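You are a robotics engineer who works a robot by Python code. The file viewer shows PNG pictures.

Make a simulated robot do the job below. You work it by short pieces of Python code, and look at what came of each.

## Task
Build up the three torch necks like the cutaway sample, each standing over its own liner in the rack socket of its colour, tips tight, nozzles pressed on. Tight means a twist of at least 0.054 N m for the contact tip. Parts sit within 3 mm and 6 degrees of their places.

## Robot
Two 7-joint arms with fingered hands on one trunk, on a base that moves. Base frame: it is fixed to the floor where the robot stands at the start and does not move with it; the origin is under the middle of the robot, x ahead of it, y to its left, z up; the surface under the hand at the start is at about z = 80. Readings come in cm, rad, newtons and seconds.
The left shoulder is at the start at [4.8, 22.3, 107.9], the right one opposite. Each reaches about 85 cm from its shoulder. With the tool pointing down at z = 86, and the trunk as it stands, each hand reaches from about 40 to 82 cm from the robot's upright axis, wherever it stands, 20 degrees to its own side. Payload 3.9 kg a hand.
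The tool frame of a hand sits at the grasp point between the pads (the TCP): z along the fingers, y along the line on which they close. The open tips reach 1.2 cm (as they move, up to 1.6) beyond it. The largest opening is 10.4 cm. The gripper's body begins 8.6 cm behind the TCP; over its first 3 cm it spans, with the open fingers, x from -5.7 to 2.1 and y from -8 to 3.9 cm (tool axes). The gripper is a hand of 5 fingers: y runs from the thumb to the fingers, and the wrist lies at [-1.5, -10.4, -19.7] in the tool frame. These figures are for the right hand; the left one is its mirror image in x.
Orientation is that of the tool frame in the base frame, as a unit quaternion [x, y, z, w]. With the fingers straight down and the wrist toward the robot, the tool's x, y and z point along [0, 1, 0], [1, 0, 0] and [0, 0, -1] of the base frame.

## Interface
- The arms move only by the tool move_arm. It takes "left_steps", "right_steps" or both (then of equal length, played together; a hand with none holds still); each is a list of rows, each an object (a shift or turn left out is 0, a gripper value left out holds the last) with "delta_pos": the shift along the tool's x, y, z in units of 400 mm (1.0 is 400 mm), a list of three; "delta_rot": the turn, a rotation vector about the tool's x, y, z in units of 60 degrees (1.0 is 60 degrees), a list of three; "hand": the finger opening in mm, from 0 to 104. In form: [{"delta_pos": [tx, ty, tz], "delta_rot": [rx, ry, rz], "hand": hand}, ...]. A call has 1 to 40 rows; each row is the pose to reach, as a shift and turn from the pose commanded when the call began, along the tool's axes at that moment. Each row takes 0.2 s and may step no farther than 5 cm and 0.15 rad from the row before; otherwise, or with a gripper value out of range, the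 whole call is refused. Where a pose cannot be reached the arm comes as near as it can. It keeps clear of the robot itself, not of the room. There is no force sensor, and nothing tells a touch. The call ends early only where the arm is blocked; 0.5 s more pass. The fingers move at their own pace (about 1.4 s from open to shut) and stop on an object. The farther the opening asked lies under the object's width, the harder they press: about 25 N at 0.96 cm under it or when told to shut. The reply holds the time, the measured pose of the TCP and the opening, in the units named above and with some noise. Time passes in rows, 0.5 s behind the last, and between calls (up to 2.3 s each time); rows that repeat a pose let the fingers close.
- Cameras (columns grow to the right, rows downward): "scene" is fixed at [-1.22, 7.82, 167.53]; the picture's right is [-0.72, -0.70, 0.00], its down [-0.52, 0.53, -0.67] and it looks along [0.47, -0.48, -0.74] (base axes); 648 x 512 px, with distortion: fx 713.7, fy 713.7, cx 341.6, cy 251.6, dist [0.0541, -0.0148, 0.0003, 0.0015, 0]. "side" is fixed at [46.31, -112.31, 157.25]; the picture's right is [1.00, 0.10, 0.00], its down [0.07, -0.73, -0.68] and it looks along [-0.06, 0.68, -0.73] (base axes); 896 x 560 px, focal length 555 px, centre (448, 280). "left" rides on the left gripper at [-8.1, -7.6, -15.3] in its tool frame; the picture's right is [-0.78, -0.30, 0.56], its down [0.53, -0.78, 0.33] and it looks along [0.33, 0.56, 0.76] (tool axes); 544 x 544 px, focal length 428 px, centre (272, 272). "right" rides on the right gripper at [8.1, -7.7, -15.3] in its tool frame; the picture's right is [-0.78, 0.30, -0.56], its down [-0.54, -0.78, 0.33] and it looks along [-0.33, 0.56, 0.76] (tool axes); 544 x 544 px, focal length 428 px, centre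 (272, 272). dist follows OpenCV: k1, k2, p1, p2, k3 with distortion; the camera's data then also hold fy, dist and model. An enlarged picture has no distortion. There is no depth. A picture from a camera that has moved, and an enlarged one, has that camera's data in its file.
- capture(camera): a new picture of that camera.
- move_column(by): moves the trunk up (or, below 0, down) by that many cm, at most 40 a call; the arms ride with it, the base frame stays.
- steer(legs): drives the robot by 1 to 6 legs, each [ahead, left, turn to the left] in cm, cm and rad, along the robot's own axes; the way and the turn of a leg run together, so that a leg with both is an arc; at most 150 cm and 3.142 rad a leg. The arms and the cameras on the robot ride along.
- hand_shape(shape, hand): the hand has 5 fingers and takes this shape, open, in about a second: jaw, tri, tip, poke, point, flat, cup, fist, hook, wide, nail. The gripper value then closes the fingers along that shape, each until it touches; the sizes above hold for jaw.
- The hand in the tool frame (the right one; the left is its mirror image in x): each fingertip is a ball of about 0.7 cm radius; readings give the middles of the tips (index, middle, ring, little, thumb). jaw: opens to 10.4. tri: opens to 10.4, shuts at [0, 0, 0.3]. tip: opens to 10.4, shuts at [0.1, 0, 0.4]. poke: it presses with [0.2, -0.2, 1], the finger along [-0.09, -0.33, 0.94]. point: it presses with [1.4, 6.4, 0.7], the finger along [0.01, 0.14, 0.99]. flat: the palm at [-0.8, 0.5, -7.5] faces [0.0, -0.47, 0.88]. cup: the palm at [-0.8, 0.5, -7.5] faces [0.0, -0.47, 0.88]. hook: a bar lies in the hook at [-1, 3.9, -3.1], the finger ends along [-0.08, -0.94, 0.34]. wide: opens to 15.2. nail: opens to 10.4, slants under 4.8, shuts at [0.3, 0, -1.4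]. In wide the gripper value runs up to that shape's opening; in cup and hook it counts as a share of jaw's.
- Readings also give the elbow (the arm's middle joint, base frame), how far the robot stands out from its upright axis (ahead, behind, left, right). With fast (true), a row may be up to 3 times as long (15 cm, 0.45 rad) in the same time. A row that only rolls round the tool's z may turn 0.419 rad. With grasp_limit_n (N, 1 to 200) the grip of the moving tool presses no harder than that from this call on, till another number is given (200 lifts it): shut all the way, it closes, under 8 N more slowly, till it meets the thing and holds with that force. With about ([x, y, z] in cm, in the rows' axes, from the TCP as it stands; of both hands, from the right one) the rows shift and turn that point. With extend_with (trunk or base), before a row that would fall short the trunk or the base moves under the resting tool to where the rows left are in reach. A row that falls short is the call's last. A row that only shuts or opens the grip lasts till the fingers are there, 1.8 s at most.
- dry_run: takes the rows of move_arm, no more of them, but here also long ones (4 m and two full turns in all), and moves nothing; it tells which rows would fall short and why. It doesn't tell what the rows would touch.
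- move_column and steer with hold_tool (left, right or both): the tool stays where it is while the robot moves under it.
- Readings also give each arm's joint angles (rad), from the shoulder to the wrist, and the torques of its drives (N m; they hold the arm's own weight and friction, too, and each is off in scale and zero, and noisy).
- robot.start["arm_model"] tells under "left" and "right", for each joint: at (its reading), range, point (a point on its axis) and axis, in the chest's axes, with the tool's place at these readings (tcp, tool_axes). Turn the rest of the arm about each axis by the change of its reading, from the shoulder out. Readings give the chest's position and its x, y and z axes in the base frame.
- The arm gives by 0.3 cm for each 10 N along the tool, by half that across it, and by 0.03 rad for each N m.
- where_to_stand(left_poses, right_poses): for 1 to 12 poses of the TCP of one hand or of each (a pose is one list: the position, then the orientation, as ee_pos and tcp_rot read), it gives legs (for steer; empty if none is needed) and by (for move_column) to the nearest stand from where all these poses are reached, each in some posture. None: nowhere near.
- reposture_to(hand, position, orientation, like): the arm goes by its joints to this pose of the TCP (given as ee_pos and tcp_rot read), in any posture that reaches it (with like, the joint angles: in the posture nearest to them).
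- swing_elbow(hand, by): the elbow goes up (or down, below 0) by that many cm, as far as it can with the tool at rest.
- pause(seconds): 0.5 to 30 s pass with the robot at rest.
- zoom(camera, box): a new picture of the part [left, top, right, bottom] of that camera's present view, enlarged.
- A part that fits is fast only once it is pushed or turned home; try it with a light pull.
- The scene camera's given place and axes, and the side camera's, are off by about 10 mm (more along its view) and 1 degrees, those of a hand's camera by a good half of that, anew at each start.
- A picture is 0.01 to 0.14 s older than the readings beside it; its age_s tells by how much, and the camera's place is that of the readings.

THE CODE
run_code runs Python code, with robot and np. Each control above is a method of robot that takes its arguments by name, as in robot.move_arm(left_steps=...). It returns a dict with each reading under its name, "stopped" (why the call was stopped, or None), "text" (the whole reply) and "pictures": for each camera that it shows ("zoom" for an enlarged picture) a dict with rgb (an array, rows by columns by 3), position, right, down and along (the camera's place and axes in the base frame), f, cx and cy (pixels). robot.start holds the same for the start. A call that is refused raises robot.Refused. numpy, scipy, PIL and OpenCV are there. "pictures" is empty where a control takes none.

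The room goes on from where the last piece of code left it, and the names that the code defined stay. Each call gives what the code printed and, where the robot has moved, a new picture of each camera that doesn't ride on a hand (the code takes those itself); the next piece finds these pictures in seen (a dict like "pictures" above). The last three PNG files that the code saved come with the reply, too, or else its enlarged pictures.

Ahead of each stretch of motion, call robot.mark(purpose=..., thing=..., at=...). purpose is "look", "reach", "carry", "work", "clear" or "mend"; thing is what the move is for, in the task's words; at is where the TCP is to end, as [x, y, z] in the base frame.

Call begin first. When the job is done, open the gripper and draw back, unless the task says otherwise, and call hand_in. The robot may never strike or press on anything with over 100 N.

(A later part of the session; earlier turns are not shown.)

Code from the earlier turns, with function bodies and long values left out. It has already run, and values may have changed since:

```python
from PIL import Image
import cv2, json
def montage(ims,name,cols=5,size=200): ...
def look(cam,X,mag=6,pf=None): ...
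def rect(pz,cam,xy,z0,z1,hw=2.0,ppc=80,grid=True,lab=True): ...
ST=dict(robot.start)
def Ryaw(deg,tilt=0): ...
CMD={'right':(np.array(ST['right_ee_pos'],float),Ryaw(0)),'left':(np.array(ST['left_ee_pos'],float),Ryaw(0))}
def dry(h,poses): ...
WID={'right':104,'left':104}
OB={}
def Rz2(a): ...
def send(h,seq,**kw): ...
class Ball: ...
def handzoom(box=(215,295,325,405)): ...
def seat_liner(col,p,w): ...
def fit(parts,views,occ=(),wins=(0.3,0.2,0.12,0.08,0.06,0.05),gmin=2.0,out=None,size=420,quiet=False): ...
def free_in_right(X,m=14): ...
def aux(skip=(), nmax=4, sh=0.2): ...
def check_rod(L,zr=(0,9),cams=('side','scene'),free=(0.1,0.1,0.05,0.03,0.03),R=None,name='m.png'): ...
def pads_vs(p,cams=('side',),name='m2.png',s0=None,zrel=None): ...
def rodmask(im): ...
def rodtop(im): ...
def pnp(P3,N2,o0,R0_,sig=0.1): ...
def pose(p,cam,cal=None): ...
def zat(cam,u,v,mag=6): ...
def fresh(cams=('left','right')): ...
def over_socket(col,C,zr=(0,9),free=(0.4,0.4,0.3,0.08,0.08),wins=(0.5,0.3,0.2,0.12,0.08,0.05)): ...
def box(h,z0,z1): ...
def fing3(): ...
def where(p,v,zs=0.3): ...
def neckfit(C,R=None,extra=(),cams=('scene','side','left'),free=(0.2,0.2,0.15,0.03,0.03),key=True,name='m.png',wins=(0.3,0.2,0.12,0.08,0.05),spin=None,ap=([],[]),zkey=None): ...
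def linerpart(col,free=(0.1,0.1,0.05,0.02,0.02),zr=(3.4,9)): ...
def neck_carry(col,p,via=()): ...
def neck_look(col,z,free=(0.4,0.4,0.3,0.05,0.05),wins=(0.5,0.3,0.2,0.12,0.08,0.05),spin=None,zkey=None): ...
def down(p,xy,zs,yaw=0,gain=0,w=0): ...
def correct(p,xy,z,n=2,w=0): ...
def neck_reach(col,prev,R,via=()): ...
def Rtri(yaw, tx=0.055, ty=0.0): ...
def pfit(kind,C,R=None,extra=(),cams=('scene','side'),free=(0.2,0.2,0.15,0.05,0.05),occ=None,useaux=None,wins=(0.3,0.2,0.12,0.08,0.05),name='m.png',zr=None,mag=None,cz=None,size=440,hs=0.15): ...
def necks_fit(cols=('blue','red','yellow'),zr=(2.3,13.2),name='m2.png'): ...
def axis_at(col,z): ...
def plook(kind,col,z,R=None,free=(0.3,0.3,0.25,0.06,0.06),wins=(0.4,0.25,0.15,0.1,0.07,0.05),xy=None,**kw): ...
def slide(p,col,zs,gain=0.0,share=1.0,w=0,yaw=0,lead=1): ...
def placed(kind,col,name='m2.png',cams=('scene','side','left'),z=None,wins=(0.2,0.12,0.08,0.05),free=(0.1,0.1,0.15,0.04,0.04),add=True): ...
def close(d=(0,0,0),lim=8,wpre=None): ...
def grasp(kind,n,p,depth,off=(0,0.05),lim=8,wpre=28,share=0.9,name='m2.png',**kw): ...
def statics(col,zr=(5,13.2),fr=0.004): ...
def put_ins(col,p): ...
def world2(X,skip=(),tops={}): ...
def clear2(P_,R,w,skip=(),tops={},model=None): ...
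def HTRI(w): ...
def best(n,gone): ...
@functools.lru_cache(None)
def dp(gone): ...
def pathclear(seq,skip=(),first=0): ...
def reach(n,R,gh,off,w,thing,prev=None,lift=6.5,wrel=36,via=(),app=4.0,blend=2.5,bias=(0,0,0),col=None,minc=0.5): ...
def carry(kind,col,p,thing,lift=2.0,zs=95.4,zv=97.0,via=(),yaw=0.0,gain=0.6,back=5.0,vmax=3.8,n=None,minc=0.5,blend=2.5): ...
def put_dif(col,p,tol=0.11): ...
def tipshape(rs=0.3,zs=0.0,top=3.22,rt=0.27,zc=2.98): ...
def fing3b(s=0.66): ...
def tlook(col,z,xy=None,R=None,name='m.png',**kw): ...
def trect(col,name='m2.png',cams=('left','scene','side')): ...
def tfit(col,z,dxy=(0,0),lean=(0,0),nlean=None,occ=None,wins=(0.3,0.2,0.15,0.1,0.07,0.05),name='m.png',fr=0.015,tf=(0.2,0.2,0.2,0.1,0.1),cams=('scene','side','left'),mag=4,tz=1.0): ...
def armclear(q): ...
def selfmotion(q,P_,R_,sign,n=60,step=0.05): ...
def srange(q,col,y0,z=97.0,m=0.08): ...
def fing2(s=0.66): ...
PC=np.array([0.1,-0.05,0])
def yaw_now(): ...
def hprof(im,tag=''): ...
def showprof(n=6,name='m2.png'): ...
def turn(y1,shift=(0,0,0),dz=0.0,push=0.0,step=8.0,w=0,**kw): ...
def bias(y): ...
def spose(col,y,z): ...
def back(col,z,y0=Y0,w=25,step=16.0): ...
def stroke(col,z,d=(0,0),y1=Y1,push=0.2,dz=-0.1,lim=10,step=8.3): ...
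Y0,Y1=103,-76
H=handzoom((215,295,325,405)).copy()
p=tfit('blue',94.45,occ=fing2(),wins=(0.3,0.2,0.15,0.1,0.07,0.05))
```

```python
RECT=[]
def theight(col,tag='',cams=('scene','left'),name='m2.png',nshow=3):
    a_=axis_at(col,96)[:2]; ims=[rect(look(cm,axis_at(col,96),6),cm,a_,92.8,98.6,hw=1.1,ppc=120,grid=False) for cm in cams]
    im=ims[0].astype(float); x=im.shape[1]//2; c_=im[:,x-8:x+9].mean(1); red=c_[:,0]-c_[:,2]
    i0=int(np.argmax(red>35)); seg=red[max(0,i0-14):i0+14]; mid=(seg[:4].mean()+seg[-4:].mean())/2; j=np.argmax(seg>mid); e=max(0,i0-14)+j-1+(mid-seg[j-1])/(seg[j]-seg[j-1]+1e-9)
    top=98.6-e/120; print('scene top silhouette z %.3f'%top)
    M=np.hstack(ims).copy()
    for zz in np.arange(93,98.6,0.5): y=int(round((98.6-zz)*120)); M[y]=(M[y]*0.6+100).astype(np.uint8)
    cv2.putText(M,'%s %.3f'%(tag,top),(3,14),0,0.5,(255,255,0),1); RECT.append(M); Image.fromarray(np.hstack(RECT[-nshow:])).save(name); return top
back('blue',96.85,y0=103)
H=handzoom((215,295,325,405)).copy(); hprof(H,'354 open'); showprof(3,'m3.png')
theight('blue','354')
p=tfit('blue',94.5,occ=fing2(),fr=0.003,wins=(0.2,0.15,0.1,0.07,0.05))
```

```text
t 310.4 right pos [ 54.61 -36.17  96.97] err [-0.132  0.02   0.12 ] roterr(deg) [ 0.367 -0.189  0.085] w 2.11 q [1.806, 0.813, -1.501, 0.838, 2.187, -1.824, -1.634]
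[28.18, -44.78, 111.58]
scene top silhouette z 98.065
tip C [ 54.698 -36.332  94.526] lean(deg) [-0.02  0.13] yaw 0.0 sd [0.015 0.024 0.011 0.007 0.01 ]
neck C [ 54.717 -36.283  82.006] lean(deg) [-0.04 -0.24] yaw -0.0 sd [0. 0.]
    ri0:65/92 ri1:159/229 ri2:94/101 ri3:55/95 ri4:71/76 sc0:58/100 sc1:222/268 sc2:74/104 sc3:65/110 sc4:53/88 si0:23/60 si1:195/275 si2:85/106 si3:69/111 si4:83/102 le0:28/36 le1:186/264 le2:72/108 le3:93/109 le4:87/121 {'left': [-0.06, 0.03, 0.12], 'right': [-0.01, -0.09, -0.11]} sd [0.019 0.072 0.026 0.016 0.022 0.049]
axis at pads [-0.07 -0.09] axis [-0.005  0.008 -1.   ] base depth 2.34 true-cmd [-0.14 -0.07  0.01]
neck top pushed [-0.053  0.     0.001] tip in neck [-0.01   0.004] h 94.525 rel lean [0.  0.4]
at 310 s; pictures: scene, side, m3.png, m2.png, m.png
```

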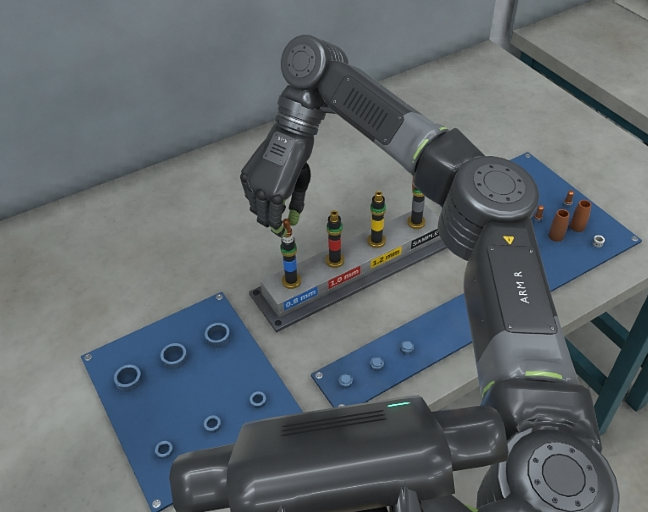

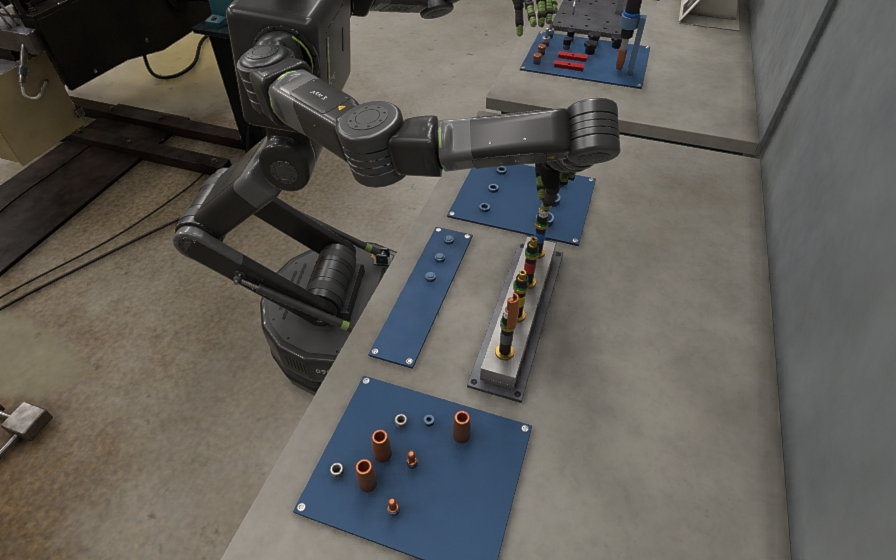

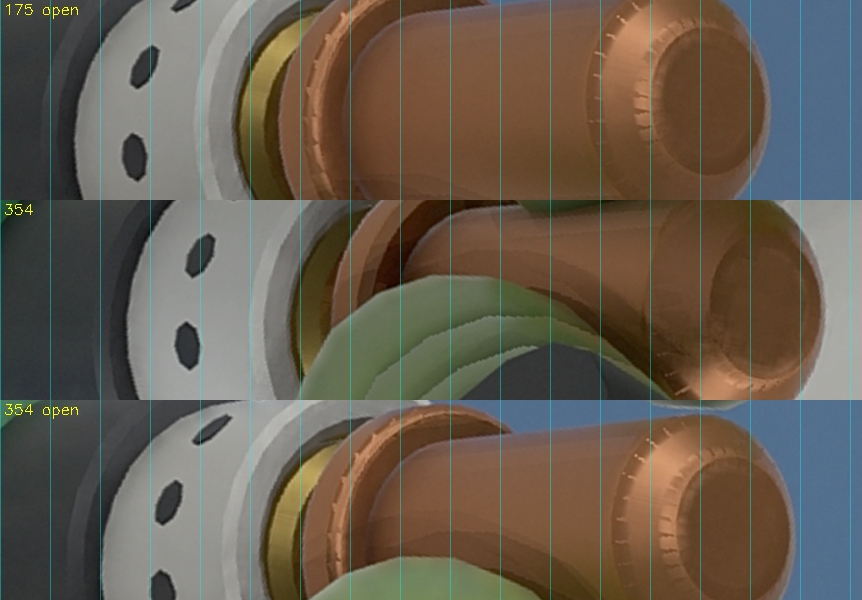

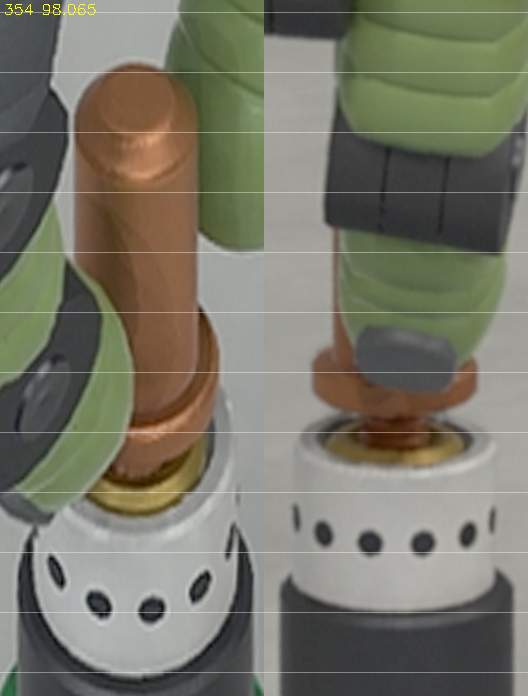

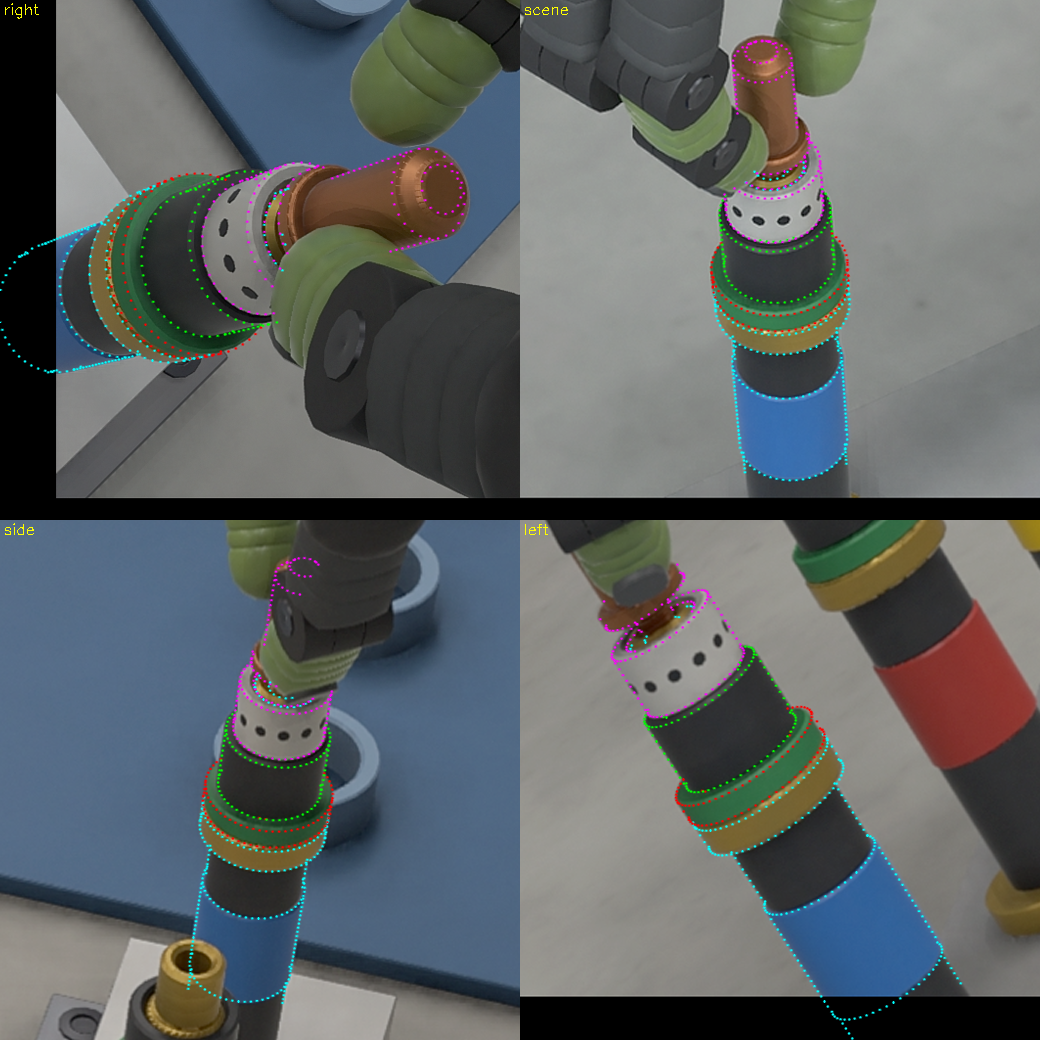

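```python
def relpad(p): return np.array(p['pad'][:2])-[0.04,0.1]
def stroke(col,z,d=(0,0),y1=None,push=0.1,dz=-0.06,lim=10,step=12.0,keep=0.5):
    c,R=CMD['right']; y=yaw_now(); y1=max(Y1,y-179) if y1 is None else y1
    e=c-spose(col,y,z)[0]+R@[d[0],d[1],0]; e[2]=0; pre=[]
    if WID['right']>0:
        if np.linalg.norm(d)>0.02: pre.append((c+R@[d[0],d[1],0],R,17))
        pre.append((c+R@[d[0],d[1],0],R,0))
    for stp in (step,8.3):
        D=y1-y; n=int(np.ceil(abs(D)/stp))+1; st=np.ones(n); st[0]=st[-1]=0.5; g=np.cumsum(st)/st.sum(); seq=list(pre)
        for i,u in enumerate(g):
            P_,R_=spose(col,y+D*u,z+dz*u-push*min(1,(i+1)/2)); seq.append((P_+e*max(0,1-2*u),R_,0))
        t=dry('right',[(a_,b_) for a_,b_,w_ in seq])
        if 'fall short' in t: print(t); raise RuntimeError('reach')
        try: send('right',seq,grasp_limit_n=lim); break
        except robot.Refused as ex: print('refused',str(ex)[:160])
    fresh(); print(ST['right_fingertips'][0],ST['right_fingertips'][4],ST['right_elbow'],ST['right_joint torques'])
HS=[]
def cycle(col,p,tot,lim=10):
    z=p['h']+2.33; d=relpad(p)*0.8; y=yaw_now()
    stroke(col,z,d=d if np.linalg.norm(d)>0.08 else (0,0),lim=lim); tot+=y-yaw_now()
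    HS.append(handzoom((215,295,325,405)).copy())
    back(col,z-0.06,y0=Y0,step=19); top=theight(col,'%d'%tot)
    p=tfit(col,top-3.54,occ=fing2(),fr=0.003,wins=(0.2,0.15,0.1,0.07,0.05)); p['top']=top; p['h']=top-3.54
    return p,tot
tot=354
p,tot=cycle('blue',p,tot); Image.fromarray(HS[-1]).save('m3.png')
```

```text
t 315.1 right pos [ 54.67 -36.24  96.91] err [0.017 0.174 0.215] roterr(deg) [-0.213 -0.142  0.009] w 0.67 q [1.97, 0.841, -1.758, 1.599, 1.164, -1.88, 1.965]
[0.13, 0.79, 0.37] [0.02, -1.15, 0.32] [26.82, -45.42, 115.73] [13.9, -2.07, 5.54, -0.74, -0.72, -0.25, -0.17]
t 319.1 right pos [ 54.51 -36.16  96.87] err [-0.232  0.03   0.075] roterr(deg) [ 0.481 -0.176 -0.029] w 2.32 q [1.789, 0.806, -1.508, 0.822, 2.189, -1.813, -1.649]
[28.17, -44.47, 112.15]
scene top silhouette z 98.051
tip C [ 54.697 -36.36   94.568] lean(deg) [1.44 0.19] yaw -0.0 sd [0.016 0.023 0.013 0.007 0.01 ]
neck C [ 54.717 -36.283  82.006] lean(deg) [ 0.16 -0.26] yaw 0.0 sd [0. 0.]
    ri0:85/100 ri1:150/228 ri2:83/99 ri3:61/87 ri4:67/72 sc0:73/110 sc1:222/270 sc2:79/104 sc3:53/104 sc4:40/79 si0:32/66 si1:180/257 si2:91/106 si3:59/111 si4:67/76 le0:5/14 le1:184/263 le2:72/108 le3:89/110 le4:89/119 {'left': [-0.04, 0.07, 0.08], 'right': [0.03, -0.16, 0.04]} sd [0.019 0.073 0.026 0.015 0.021 0.046]
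axis at pads [-0.19 -0.08] axis [-0.03   0.005 -1.   ] base depth 2.34 true-cmd [-0.2  -0.13  0.12]
neck top pushed [-0.008 -0.004  0.001] tip in neck [-0.055 -0.021] h 94.567 rel lean [1.3 0.4]
at 319 s; pictures: scene, side, m2.png, m.png, m3.png
```

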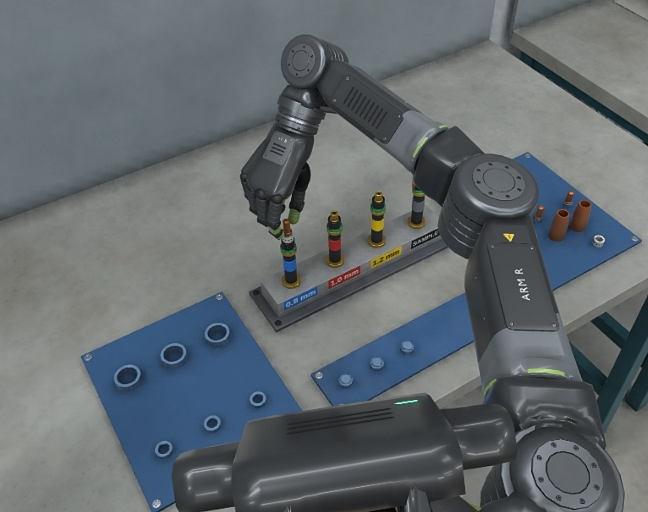

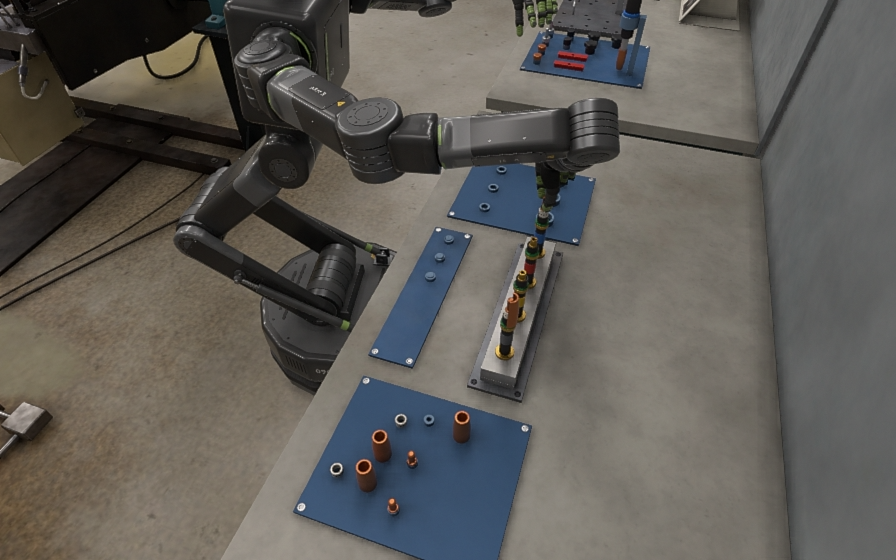

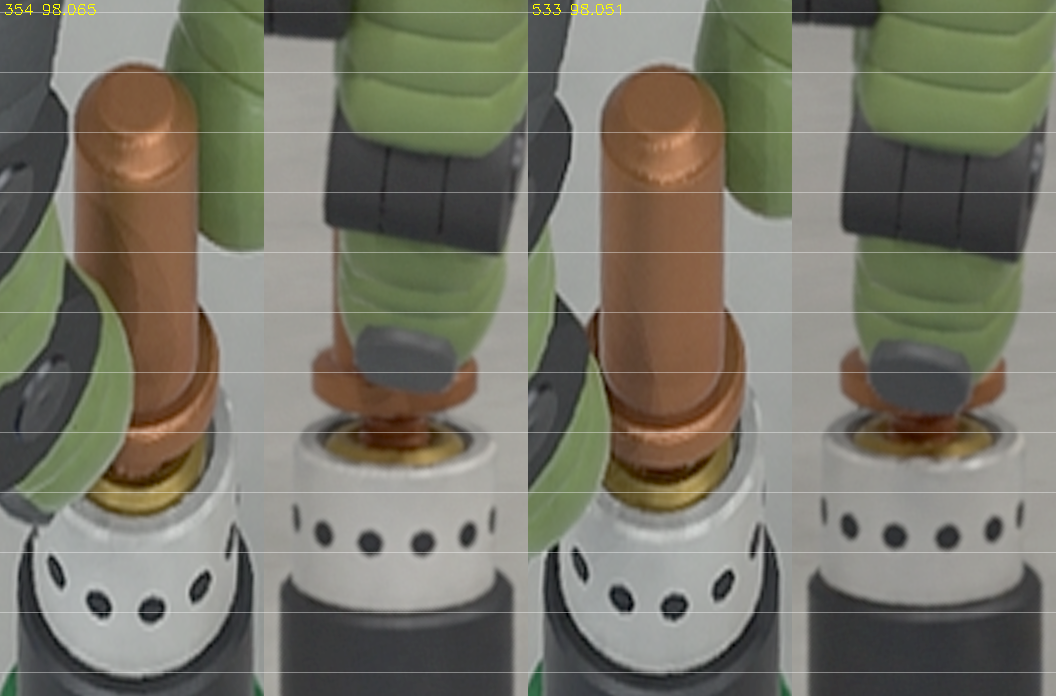

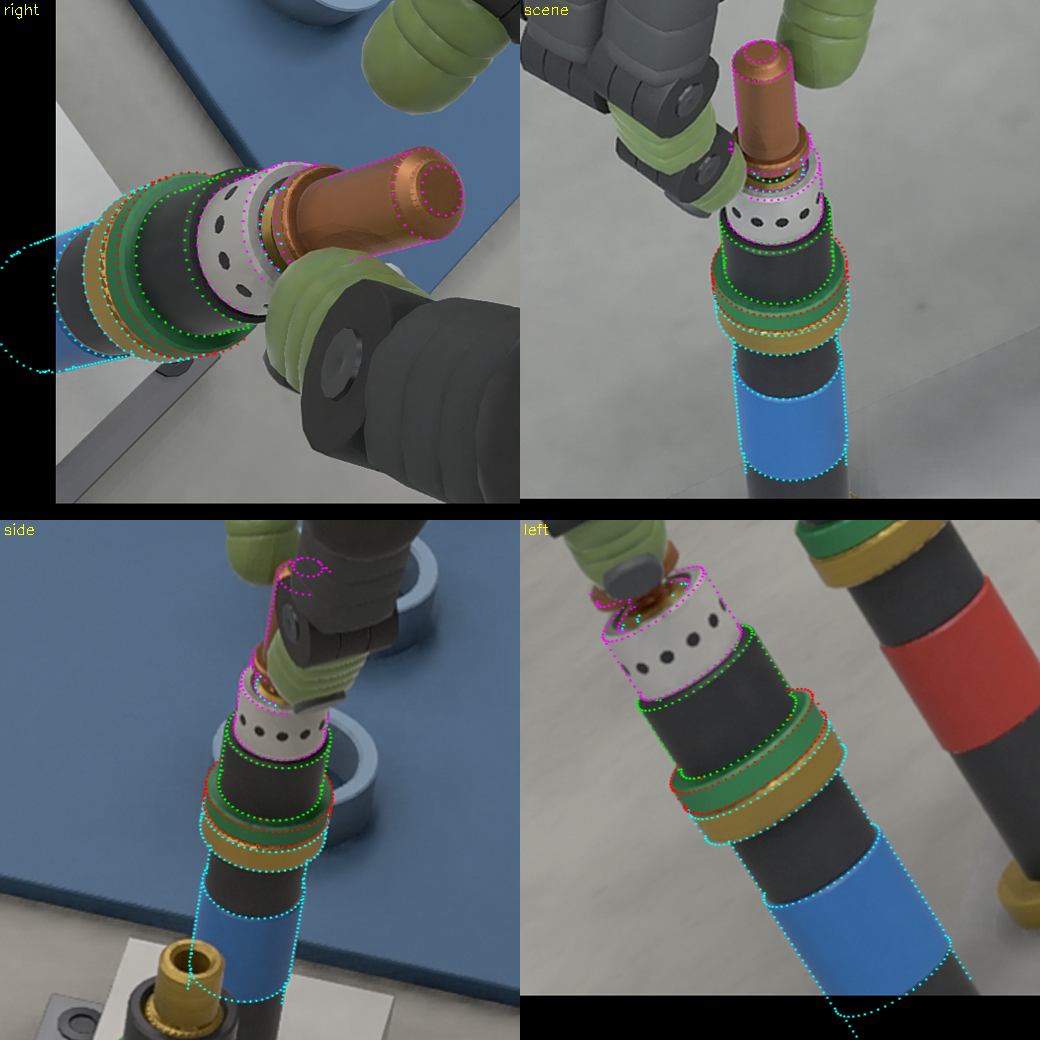

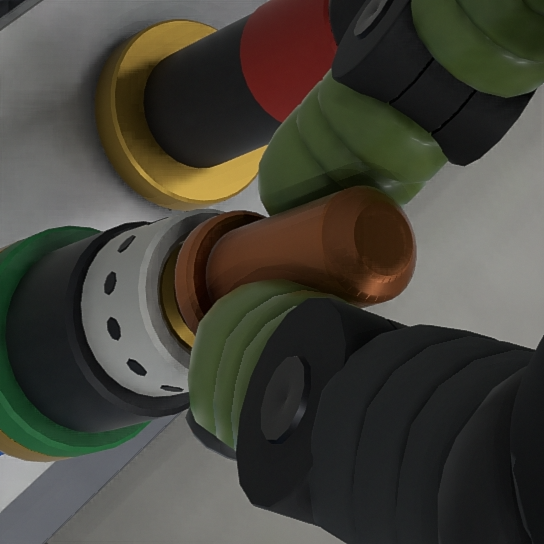

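```python
def edgez(v,i0,z1=98.6,ppc=120):
    seg=v[max(0,i0-10):i0+10]; a_,b_=seg[:3].mean(),seg[-3:].mean(); s=(seg-(a_+b_)/2)*np.sign(b_-a_); j=max(1,int(np.argmax(s>0)))
    return z1-(max(0,i0-10)+j-1+(-s[j-1])/(s[j]-s[j-1]+1e-9))/ppc
def theight(col,tag='',cams=('scene','left'),name='m2.png',nshow=3):
    a_=axis_at(col,96)[:2]; ims=[rect(look(cm,axis_at(col,96),6),cm,a_,92.6,98.6,hw=1.1,ppc=120,grid=False) for cm in cams]
    im=ims[0].astype(float); x=im.shape[1]//2; c_=im[:,x-8:x+9].mean(1); red=c_[:,0]-c_[:,2]; lum=c_.mean(1)
    top=edgez(red,int(np.argmax(red>35))); g=lum[646:712]-lum[650:716]; bot=edgez(lum,648+int(g.argmax()))
    print('top %.3f diffuser edge %.3f rel %.3f'%(top,bot,top-bot))
    M=np.hstack(ims).copy()
    for zz in np.arange(93,98.6,0.5): y=int(round((98.6-zz)*120)); M[y]=(M[y]*0.6+100).astype(np.uint8)
    cv2.putText(M,'%s %.3f'%(tag,top-bot),(3,14),0,0.5,(255,255,0),1); RECT.append(M); Image.fromarray(np.hstack(RECT[-nshow:])).save(name); return top-bot
RECT=[]; rel=theight('blue','533')
def bias(y): return np.array([np.interp(y,[-78,10,100],[0.02,0.08,0.02]),np.interp(y,[-78,10,100],[-0.1,0.0,0.02]),0])
def back(col,z,y0=Y0,w=29,step=20.0,wend=23):
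    c,R=CMD['right']; y=yaw_now(); pre=[(c+[0,0,0.12],R,w-10),(c+[0,0,0.15],R,w)]
    e=pre[-1][0]-spose(col,y,z)[0]
    for stp in (step,12.0):
        D=y0-y; n=int(np.ceil(D/stp))+1; st=np.ones(n); st[0]=0.5; st[-2]=0.7; st[-1]=0.3; g=np.cumsum(st)/st.sum(); seq=list(pre)
        for i,u in enumerate(g):
            P_,R_=spose(col,y+D*u,z); seq.append((P_+e*(1-u),R_,w if i<n-1 else wend))
        t=dry('right',[(a_,b_) for a_,b_,w_ in seq])
        if 'fall short' in t: print(t); raise RuntimeError('reach')
        try: send('right',seq); break
        except robot.Refused as ex: print('refused',str(ex)[:160])
    fresh(); print(ST['right_elbow'])
REL0={'blue':94.65-5.21}
def cycle(col,p,tot,lim=10,step=13.0):
    z=p['h']+2.33; d=relpad(p)*0.8; y=yaw_now()
    stroke(col,z,d=d if np.linalg.norm(d)>0.08 else (0,0),lim=lim,step=step); tot+=y-yaw_now()
    HS.append(handzoom((215,295,325,405)).copy())
    back(col,z-0.05,y0=Y0); rel=theight(col,'%d'%tot); h=rel+REL0[col]
    p=tfit(col,h,occ=fing2(),fr=0.003,wins=(0.2,0.15,0.1,0.07,0.05),tf=(0.05,0.05,0.05,0.01,0.01)); p['h']=h; print('==> h',round(h,3),'tot',round(tot))
    return p,tot
p['h']=rel+REL0['blue']; print(p['h'])
for i in range(2): p,tot=cycle('blue',p,tot)
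montage(HS[-2:],'m3.png',2,480)
```

```text
top 98.050 diffuser edge 92.995 rel 5.055
94.49494701586686
t 324.5 right pos [ 54.65 -36.38  96.73] err [-0.042  0.132  0.065] roterr(deg) [ 0.056 -0.455 -0.105] w 0.57 q [1.955, 0.846, -1.749, 1.595, 1.157, -1.874, 1.965]
[0.03, 0.88, 0.4] [-0.02, -1.03, 0.24] [26.68, -45.31, 115.43] [13.45, -0.94, 5.04, -0.75, -0.84, -0.11, -0.11]
t 328.4 right pos [ 54.84 -36.05  96.62] err [-0.022  0.2   -0.155] roterr(deg) [ 0.241 -0.088  0.212] w 2.28 q [1.789, 0.792, -1.51, 0.801, 2.183, -1.822, -1.658]
[28.5, -44.65, 112.13]
top 97.995 diffuser edge 92.991 rel 5.005
tip C [ 54.737 -36.339  94.425] lean(deg) [0.31 0.01] yaw -0.0 sd [0.013 0.017 0.01  0.006 0.007]
neck C [ 54.717 -36.283  82.006] lean(deg) [ 0.14 -0.23] yaw 0.0 sd [0. 0.]
    ri0:38/86 ri1:73/227 ri2:52/101 ri3:47/98 ri4:42/87 sc0:52/79 sc1:216/265 sc2:75/104 sc3:57/110 sc4:49/87 si0:39/63 si1:193/277 si2:85/106 si3:69/111 si4:74/105 le0:26/34 le1:189/263 le2:72/108 le3:91/110 le4:83/117 {'left': [-0.05, 0.06, 0.11], 'right': [0.0, -0.11, 0.03]} sd [0.019 0.073 0.026 0.021 0.031 0.066]
axis at pads [ 0.14 -0.16] axis [-0.008  0.003 -1.   ] base depth 2.22 true-cmd [-0.02  0.09 -0.12]
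neck top pushed [-0.012  0.003  0.001] tip in neck [-0.01  -0.007] h 94.424 rel lean [0.2 0.2]
==> h 94.445 tot 712
t 332.9 right pos [ 54.6  -36.44  96.69] err [-0.092  0.072  0.075] roterr(deg) [ 0.042 -0.341 -0.219] w 1.17 q [1.97, 0.846, -1.777, 1.599, 1.171, -1.859, 1.976]
[0.07, 0.87, 0.31] [0.01, -1.15, 0.17] [26.42, -45.28, 115.82] [13.98, -1.82, 5.52, -0.65, -0.77, -0.3, -0.15]
t 336.8 right pos [ 54.62 -36.17  96.85] err [-0.242  0.08   0.125] roterr(deg) [ 0.241 -0.088 -0.029] w 2.52 q [1.799, 0.801, -1.541, 0.813, 2.204, -1.806, -1.658]
[28.02, -44.4, 112.63]
top 97.968 diffuser edge 93.006 rel 4.962
tip C [ 54.744 -36.356  94.509] lean(deg) [-0.04 -0.2 ] yaw -0.0 sd [0.013 0.017 0.011 0.006 0.007]
neck C [ 54.717 -36.283  82.006] lean(deg) [ 0.15 -0.35] yaw 0.0 sd [0. 0.]
    ri0:75/93 ri1:150/227 ri2:80/101 ri3:64/96 ri4:74/83 sc0:74/99 sc1:225/266 sc2:74/104 sc3:61/110 sc4:51/86 si0:35/67 si1:181/277 si2:87/106 si3:67/111 si4:72/103 le0:12/36 le1:182/263 le2:71/107 le3:92/110 le4:81/121 {'left': [-0.07, 0.04, 0.13], 'right': [0.03, -0.07, 0.04]} sd [0.019 0.074 0.027 0.015 0.021 0.044]
axis at pads [-0.06 -0.14] axis [-0.001  0.001 -1.   ] base depth 2.38 true-cmd [-0.21  0.01  0.17]
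neck top pushed [-0.009 -0.026  0.001] tip in neck [-0.006  0.004] h 94.508 rel lean [-0.2  0.2]
==> h 94.402 tot 891
at 337 s; pictures: scene, side, m2.png, m.png, m3.png
```

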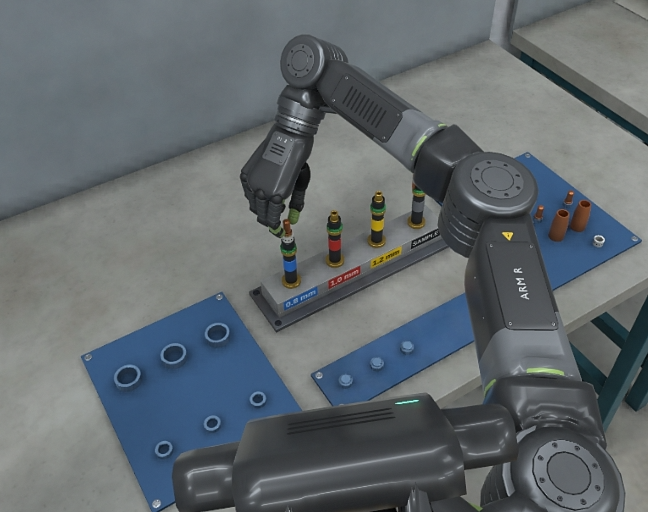

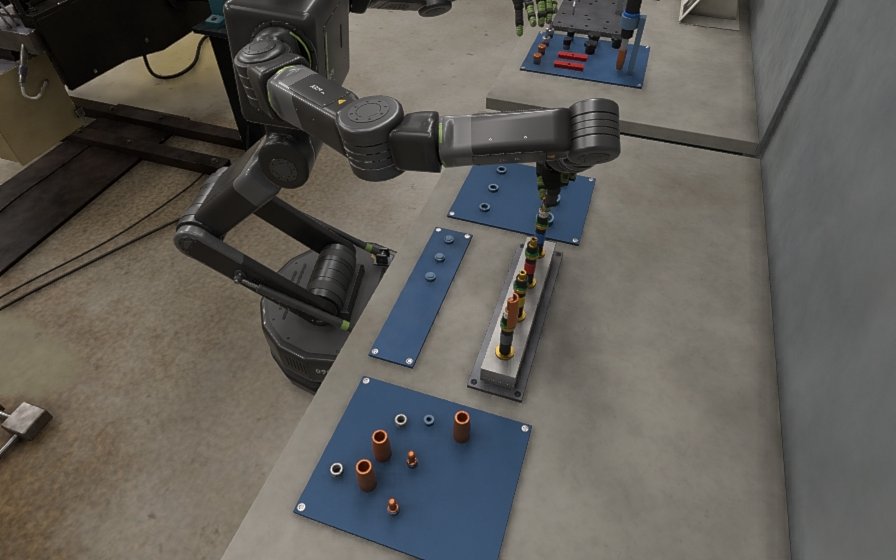

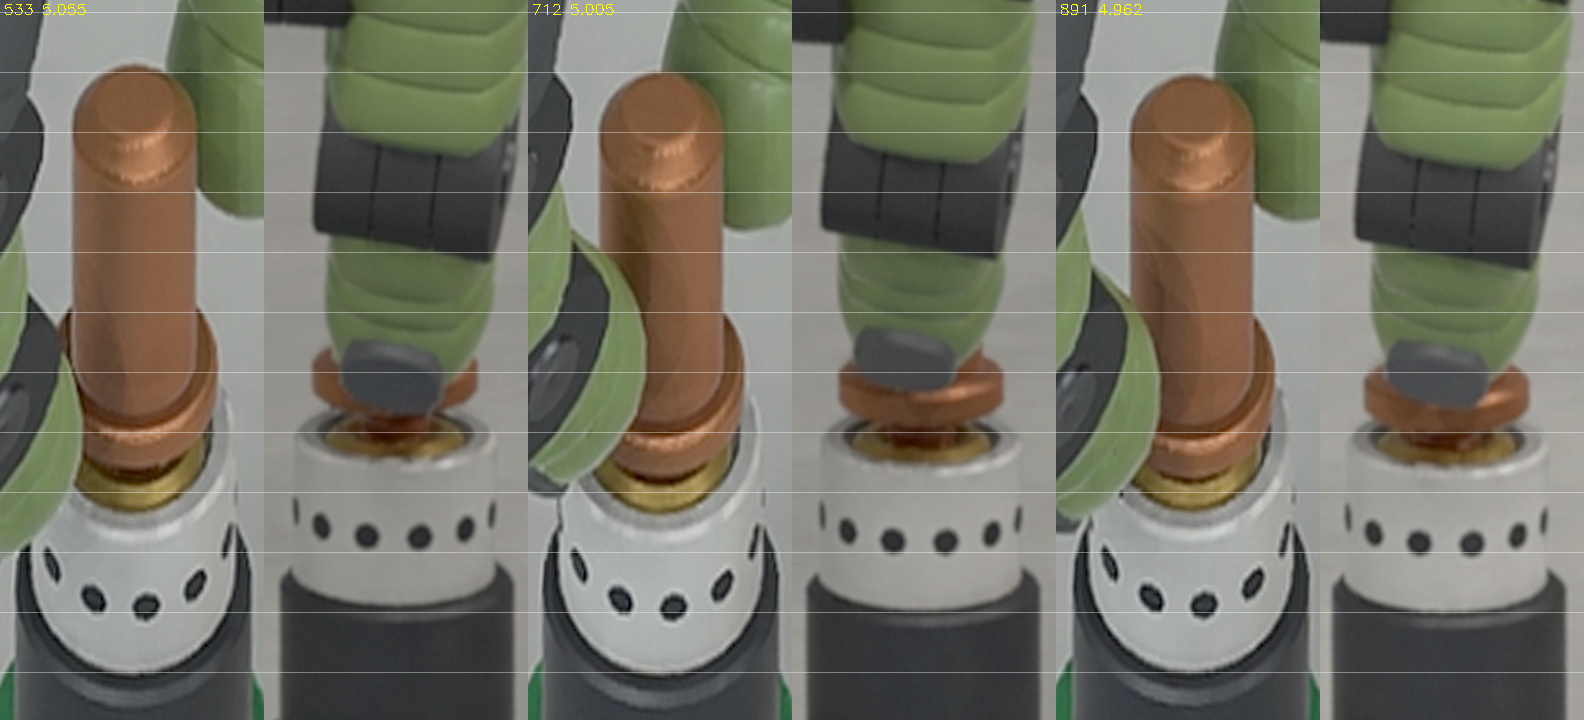

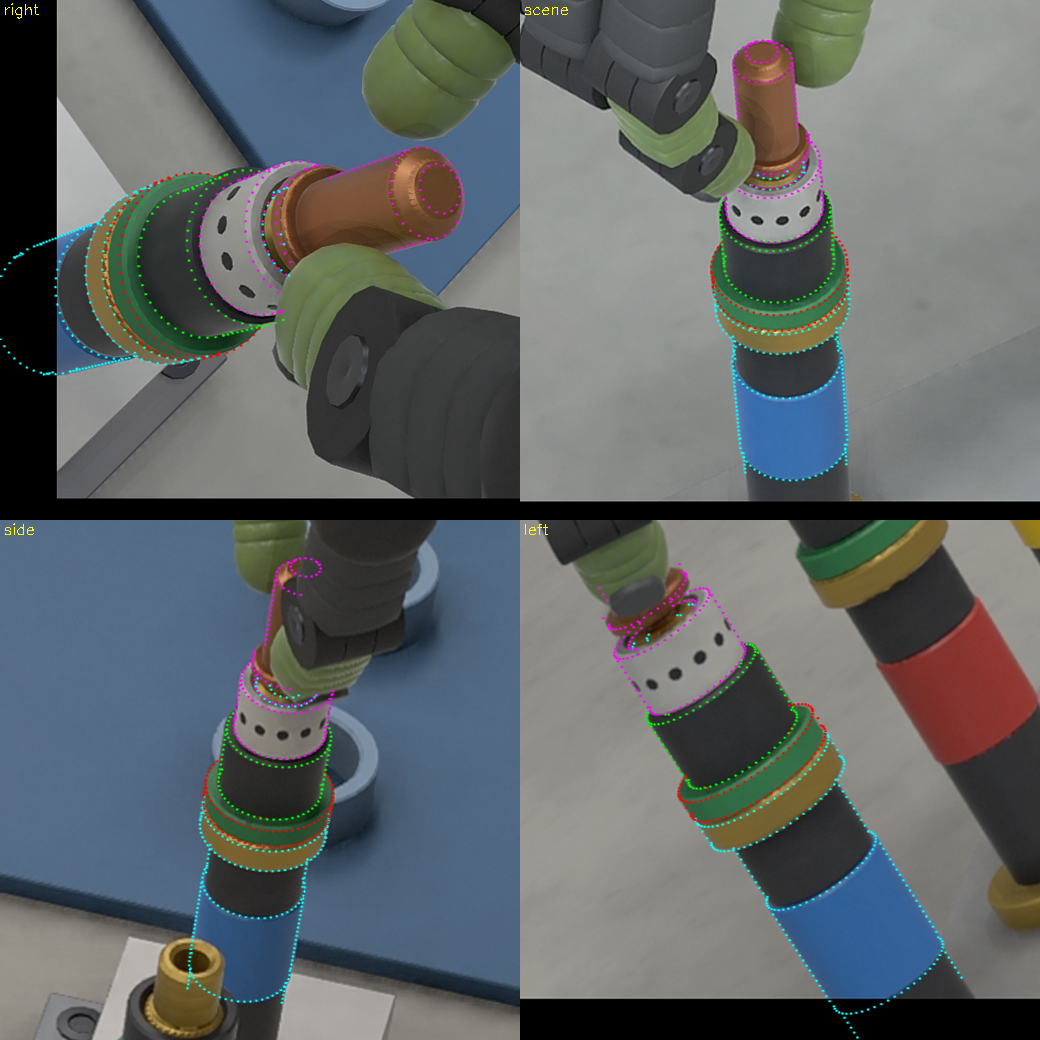

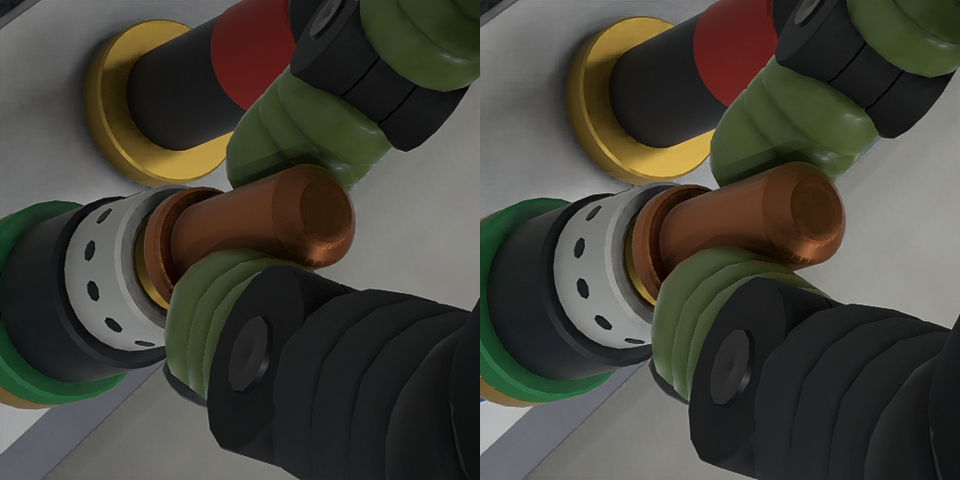

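```python
sa=OB['samp'][:2]+[0.01,-0.007]
ims=[]
for cm in ('left','side','scene'):
    for xy in (axis_at('blue',95)[:2],sa):
        ims.append(rect(look(cm,np.append(xy,95.3),6),cm,xy,93.0,98.2,hw=1.0,ppc=140,grid=True))
Image.fromarray(np.hstack(ims)).save('m.png')
```

```text
at 337 s; pictures: m.png
```

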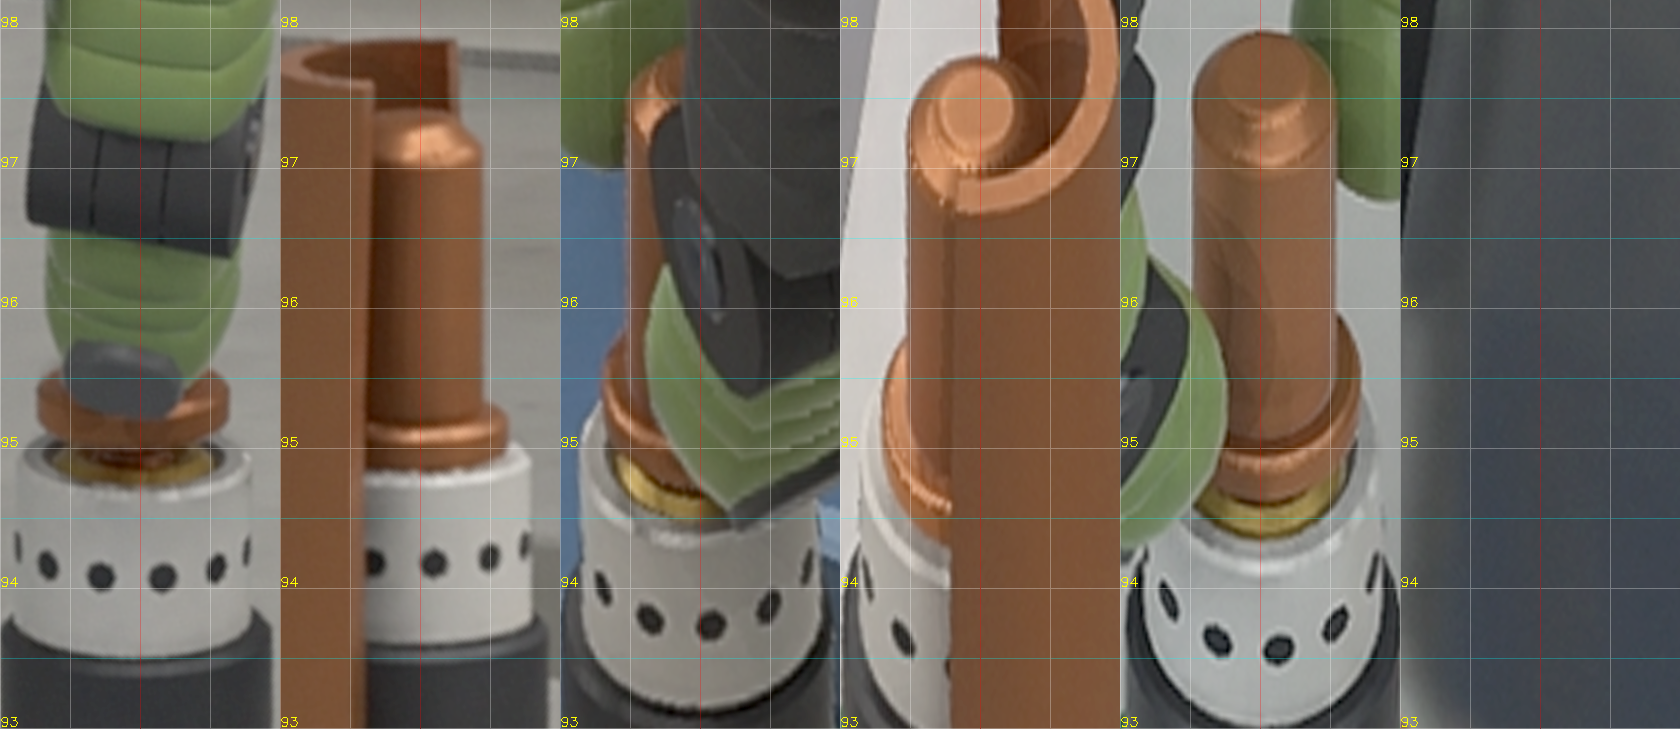

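```python
def bias(y): return np.array([np.interp(y,[-78,10,100],[0.02,0.08,0.04]),np.interp(y,[-78,10,100],[-0.1,-0.02,-0.14]),0])
def cycle(col,p,tot,lim=10,step=13.0,dead=0.14):
    z=p['h']+2.33; d=relpad(p); y=yaw_now()
    stroke(col,z,d=d*0.7 if np.linalg.norm(d)>dead else (0,0),lim=lim,step=step); tot+=y-yaw_now()
    HS.append(handzoom((215,295,325,405)).copy())
    back(col,z-0.05,y0=Y0); rel=theight(col,'%d'%tot); h=rel+REL0[col]
    p=tfit(col,h,occ=fing2(),fr=0.003,wins=(0.3,0.2,0.15,0.1,0.07,0.05),tf=(0.03,0.03,0.02,0.01,0.01)); p['h']=h; print('==> h',round(h,3),'tot',round(tot))
    return p,tot
for i in range(4):
    h0=p['h']; p,tot=cycle('blue',p,tot)
    if h0-p['h']<0.025 or np.abs(relpad(p)).max()>0.4: break
montage(HS[-4:],'m3.png',4,400)
```

```text
t 341.6 right pos [ 54.63 -36.47  96.62] err [-0.062  0.042  0.048] roterr(deg) [-0.058 -0.469  0.009] w 0.48 q [1.991, 0.84, -1.815, 1.597, 1.183, -1.838, 1.983]
[0.09, 0.91, 0.42] [0.13, -1.27, 0.32] [26.55, -45.41, 116.59] [14.69, -1.4, 5.72, -0.38, -1.0, -0.12, -0.13]
t 345.7 right pos [ 54.81 -36.45  96.68] err [-0.072 -0.04  -0.002] roterr(deg) [ 0.267 -0.315 -0.029] w 2.35 q [1.803, 0.799, -1.559, 0.803, 2.213, -1.803, -1.674]
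[28.41, -44.31, 112.61]
top 97.957 diffuser edge 93.037 rel 4.921
tip C [ 54.757 -36.355  94.357] lean(deg) [ 0.23 -0.27] yaw 0.0 sd [0.012 0.016 0.01  0.006 0.006]
neck C [ 54.717 -36.283  82.006] lean(deg) [ 0.31 -0.36] yaw 0.0 sd [0. 0.]
    ri0:63/86 ri1:131/224 ri2:86/101 ri3:62/93 ri4:62/72 sc0:55/92 sc1:212/261 sc2:76/104 sc3:66/110 sc4:55/94 si0:34/60 si1:161/261 si2:84/106 si3:65/111 si4:63/85 le0:25/36 le1:182/264 le2:78/107 le3:82/110 le4:72/113 {'left': [-0.07, 0.07, 0.14], 'right': [-0.01, -0.12, 0.06]} sd [0.019 0.075 0.027 0.016 0.024 0.05 ]
axis at pads [-0.01  0.21] axis [-0.009 -0.002 -1.   ] base depth 2.38 true-cmd [-0.08 -0.16  0.05]
neck top pushed [ 0.026 -0.028  0.001] tip in neck [-0.026  0.007] h 94.356 rel lean [-0.1  0.1]
==> h 94.361 tot 1070
t 350.2 right pos [ 54.63 -36.45  96.6 ] err [-0.062  0.062  0.069] roterr(deg) [ 0.142 -0.213 -0.219] w 1.13 q [1.96, 0.838, -1.789, 1.588, 1.171, -1.845, 1.979]
[0.26, 0.95, 0.28] [0.08, -1.01, 0.2] [26.61, -45.37, 116.34] [14.2, -1.67, 5.66, -0.26, -1.03, -0.28, -0.17]
t 354.2 right pos [ 54.86 -36.51  96.57] err [-0.022 -0.1   -0.071] roterr(deg) [ 0.14  -0.215 -0.029] w 2.25 q [1.822, 0.794, -1.595, 0.796, 2.236, -1.799, -1.682]
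[28.36, -43.96, 112.94]
top 97.882 diffuser edge 93.012 rel 4.870
tip C [ 54.739 -36.356  94.326] lean(deg) [ 0.14 -0.02] yaw 0.0 sd [0.012 0.015 0.01  0.005 0.006]
neck C [ 54.717 -36.283  82.006] lean(deg) [ 0.16 -0.38] yaw 0.0 sd [0. 0.]
    ri0:76/104 ri1:150/231 ri2:83/101 ri3:58/92 ri4:70/80 sc0:64/101 sc1:211/256 sc2:73/104 sc3:62/110 sc4:50/84 si0:35/81 si1:176/260 si2:83/106 si3:72/110 si4:62/74 le0:17/29 le1:191/263 le2:66/108 le3:92/110 le4:75/111 {'left': [-0.04, 0.07, 0.11], 'right': [0.02, -0.07, -0.09]} sd [0.019 0.074 0.026 0.014 0.021 0.044]
axis at pads [0.08 0.25] axis [-0.006  0.001 -1.   ] base depth 2.15 true-cmd [-0.   -0.17 -0.16]
neck top pushed [-0.009 -0.031  0.001] tip in neck [-0.012  0.008] h 94.325 rel lean [-0.   0.4]
==> h 94.31 tot 1249
t 358.8 right pos [ 54.58 -36.5   96.6 ] err [-0.112  0.012  0.12 ] roterr(deg) [ 0.128 -0.1   -0.105] w 0.97 q [1.871, 0.846, -1.665, 1.588, 1.103, -1.901, 1.951]
[0.12, 0.82, 0.32] [-0.04, -1.06, 0.17] [26.79, -45.59, 114.65] [13.32, -1.52, 5.1, -0.01, -0.91, -0.31, -0.12]
t 362.6 right pos [ 54.72 -36.52  96.58] err [-0.162 -0.11  -0.01 ] roterr(deg) [ 0.254 -0.202 -0.029] w 2.41 q [1.761, 0.791, -1.491, 0.787, 2.164, -1.819, -1.674]
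[28.45, -44.23, 112.33]
top 97.832 diffuser edge 93.007 rel 4.825
tip C [ 54.732 -36.356  94.292] lean(deg) [ 0.24 -0.12] yaw 0.0 sd [0.012 0.015 0.012 0.006 0.006]
neck C [ 54.717 -36.283  82.006] lean(deg) [ 0.14 -0.37] yaw 0.0 sd [0. 0.]
    ri0:79/112 ri1:150/229 ri2:83/101 ri3:58/91 ri4:76/86 sc0:58/97 sc1:215/253 sc2:75/104 sc3:57/109 sc4:46/78 si0:32/80 si1:172/258 si2:85/106 si3:66/109 si4:56/70 le0:10/30 le1:204/263 le2:48/108 le3:69/110 le4:52/107 {'left': [-0.05, 0.05, 0.11], 'right': [0.11, -0.06, -0.05]} sd [0.019 0.074 0.027 0.015 0.022 0.045]
axis at pads [0.04 0.24] axis [-0.008  0.001 -1.   ] base depth 2.24 true-cmd [-0.05 -0.17 -0.06]
neck top pushed [-0.012 -0.03   0.001] tip in neck [-0.014  0.006] h 94.291 rel lean [0.1 0.2]
==> h 94.265 tot 1428
t 367.1 right pos [ 54.53 -36.54  96.39] err [-0.162 -0.028 -0.045] roterr(deg) [-0.213 -0.142  0.009] w 0.02 q [1.799, 0.85, -1.569, 1.59, 1.049, -1.941, 1.927]
[0.25, 0.33, 0.4] [-0.22, -0.73, 0.37] [26.89, -45.7, 113.29] [14.68, -2.16, 5.96, 0.19, -0.91, 0.39, -0.1]
t 370.7 right pos [ 54.79 -36.48  96.63] err [-0.092 -0.07   0.085] roterr(deg) [ 0.354 -0.075 -0.143] w 2.42 q [1.735, 0.784, -1.445, 0.773, 2.135, -1.831, -1.672]
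[28.4, -43.97, 112.06]
top 97.796 diffuser edge 93.000 rel 4.796
tip C [ 54.732 -36.35   94.262] lean(deg) [0.18 0.14] yaw -0.0 sd [0.011 0.015 0.011 0.005 0.006]
neck C [ 54.717 -36.283  82.006] lean(deg) [ 0.13 -0.26] yaw 0.0 sd [0. 0.]
    ri0:94/111 ri1:163/227 ri2:73/98 ri3:69/89 ri4:86/91 sc0:66/105 sc1:214/256 sc2:80/104 sc3:69/107 sc4:50/79 si0:34/83 si1:172/255 si2:89/106 si3:76/106 si4:52/66 le0:15/30 le1:196/263 le2:77/108 le3:93/110 le4:75/106 {'left': [-0.04, 0.08, 0.12], 'right': [0.08, -0.21, -0.05]} sd [0.019 0.074 0.027 0.014 0.021 0.044]
axis at pads [0.05 0.37] axis [-0.006  0.007 -1.   ] base depth 2.32 true-cmd [-0.01 -0.28  0.03]
neck top pushed [-0.015 -0.004  0.001] tip in neck [-0.012 -0.012] h 94.261 rel lean [0.  0.4]
==> h 94.236 tot 1607
at 371 s; pictures: scene, side, m2.png, m.png, m3.png
```

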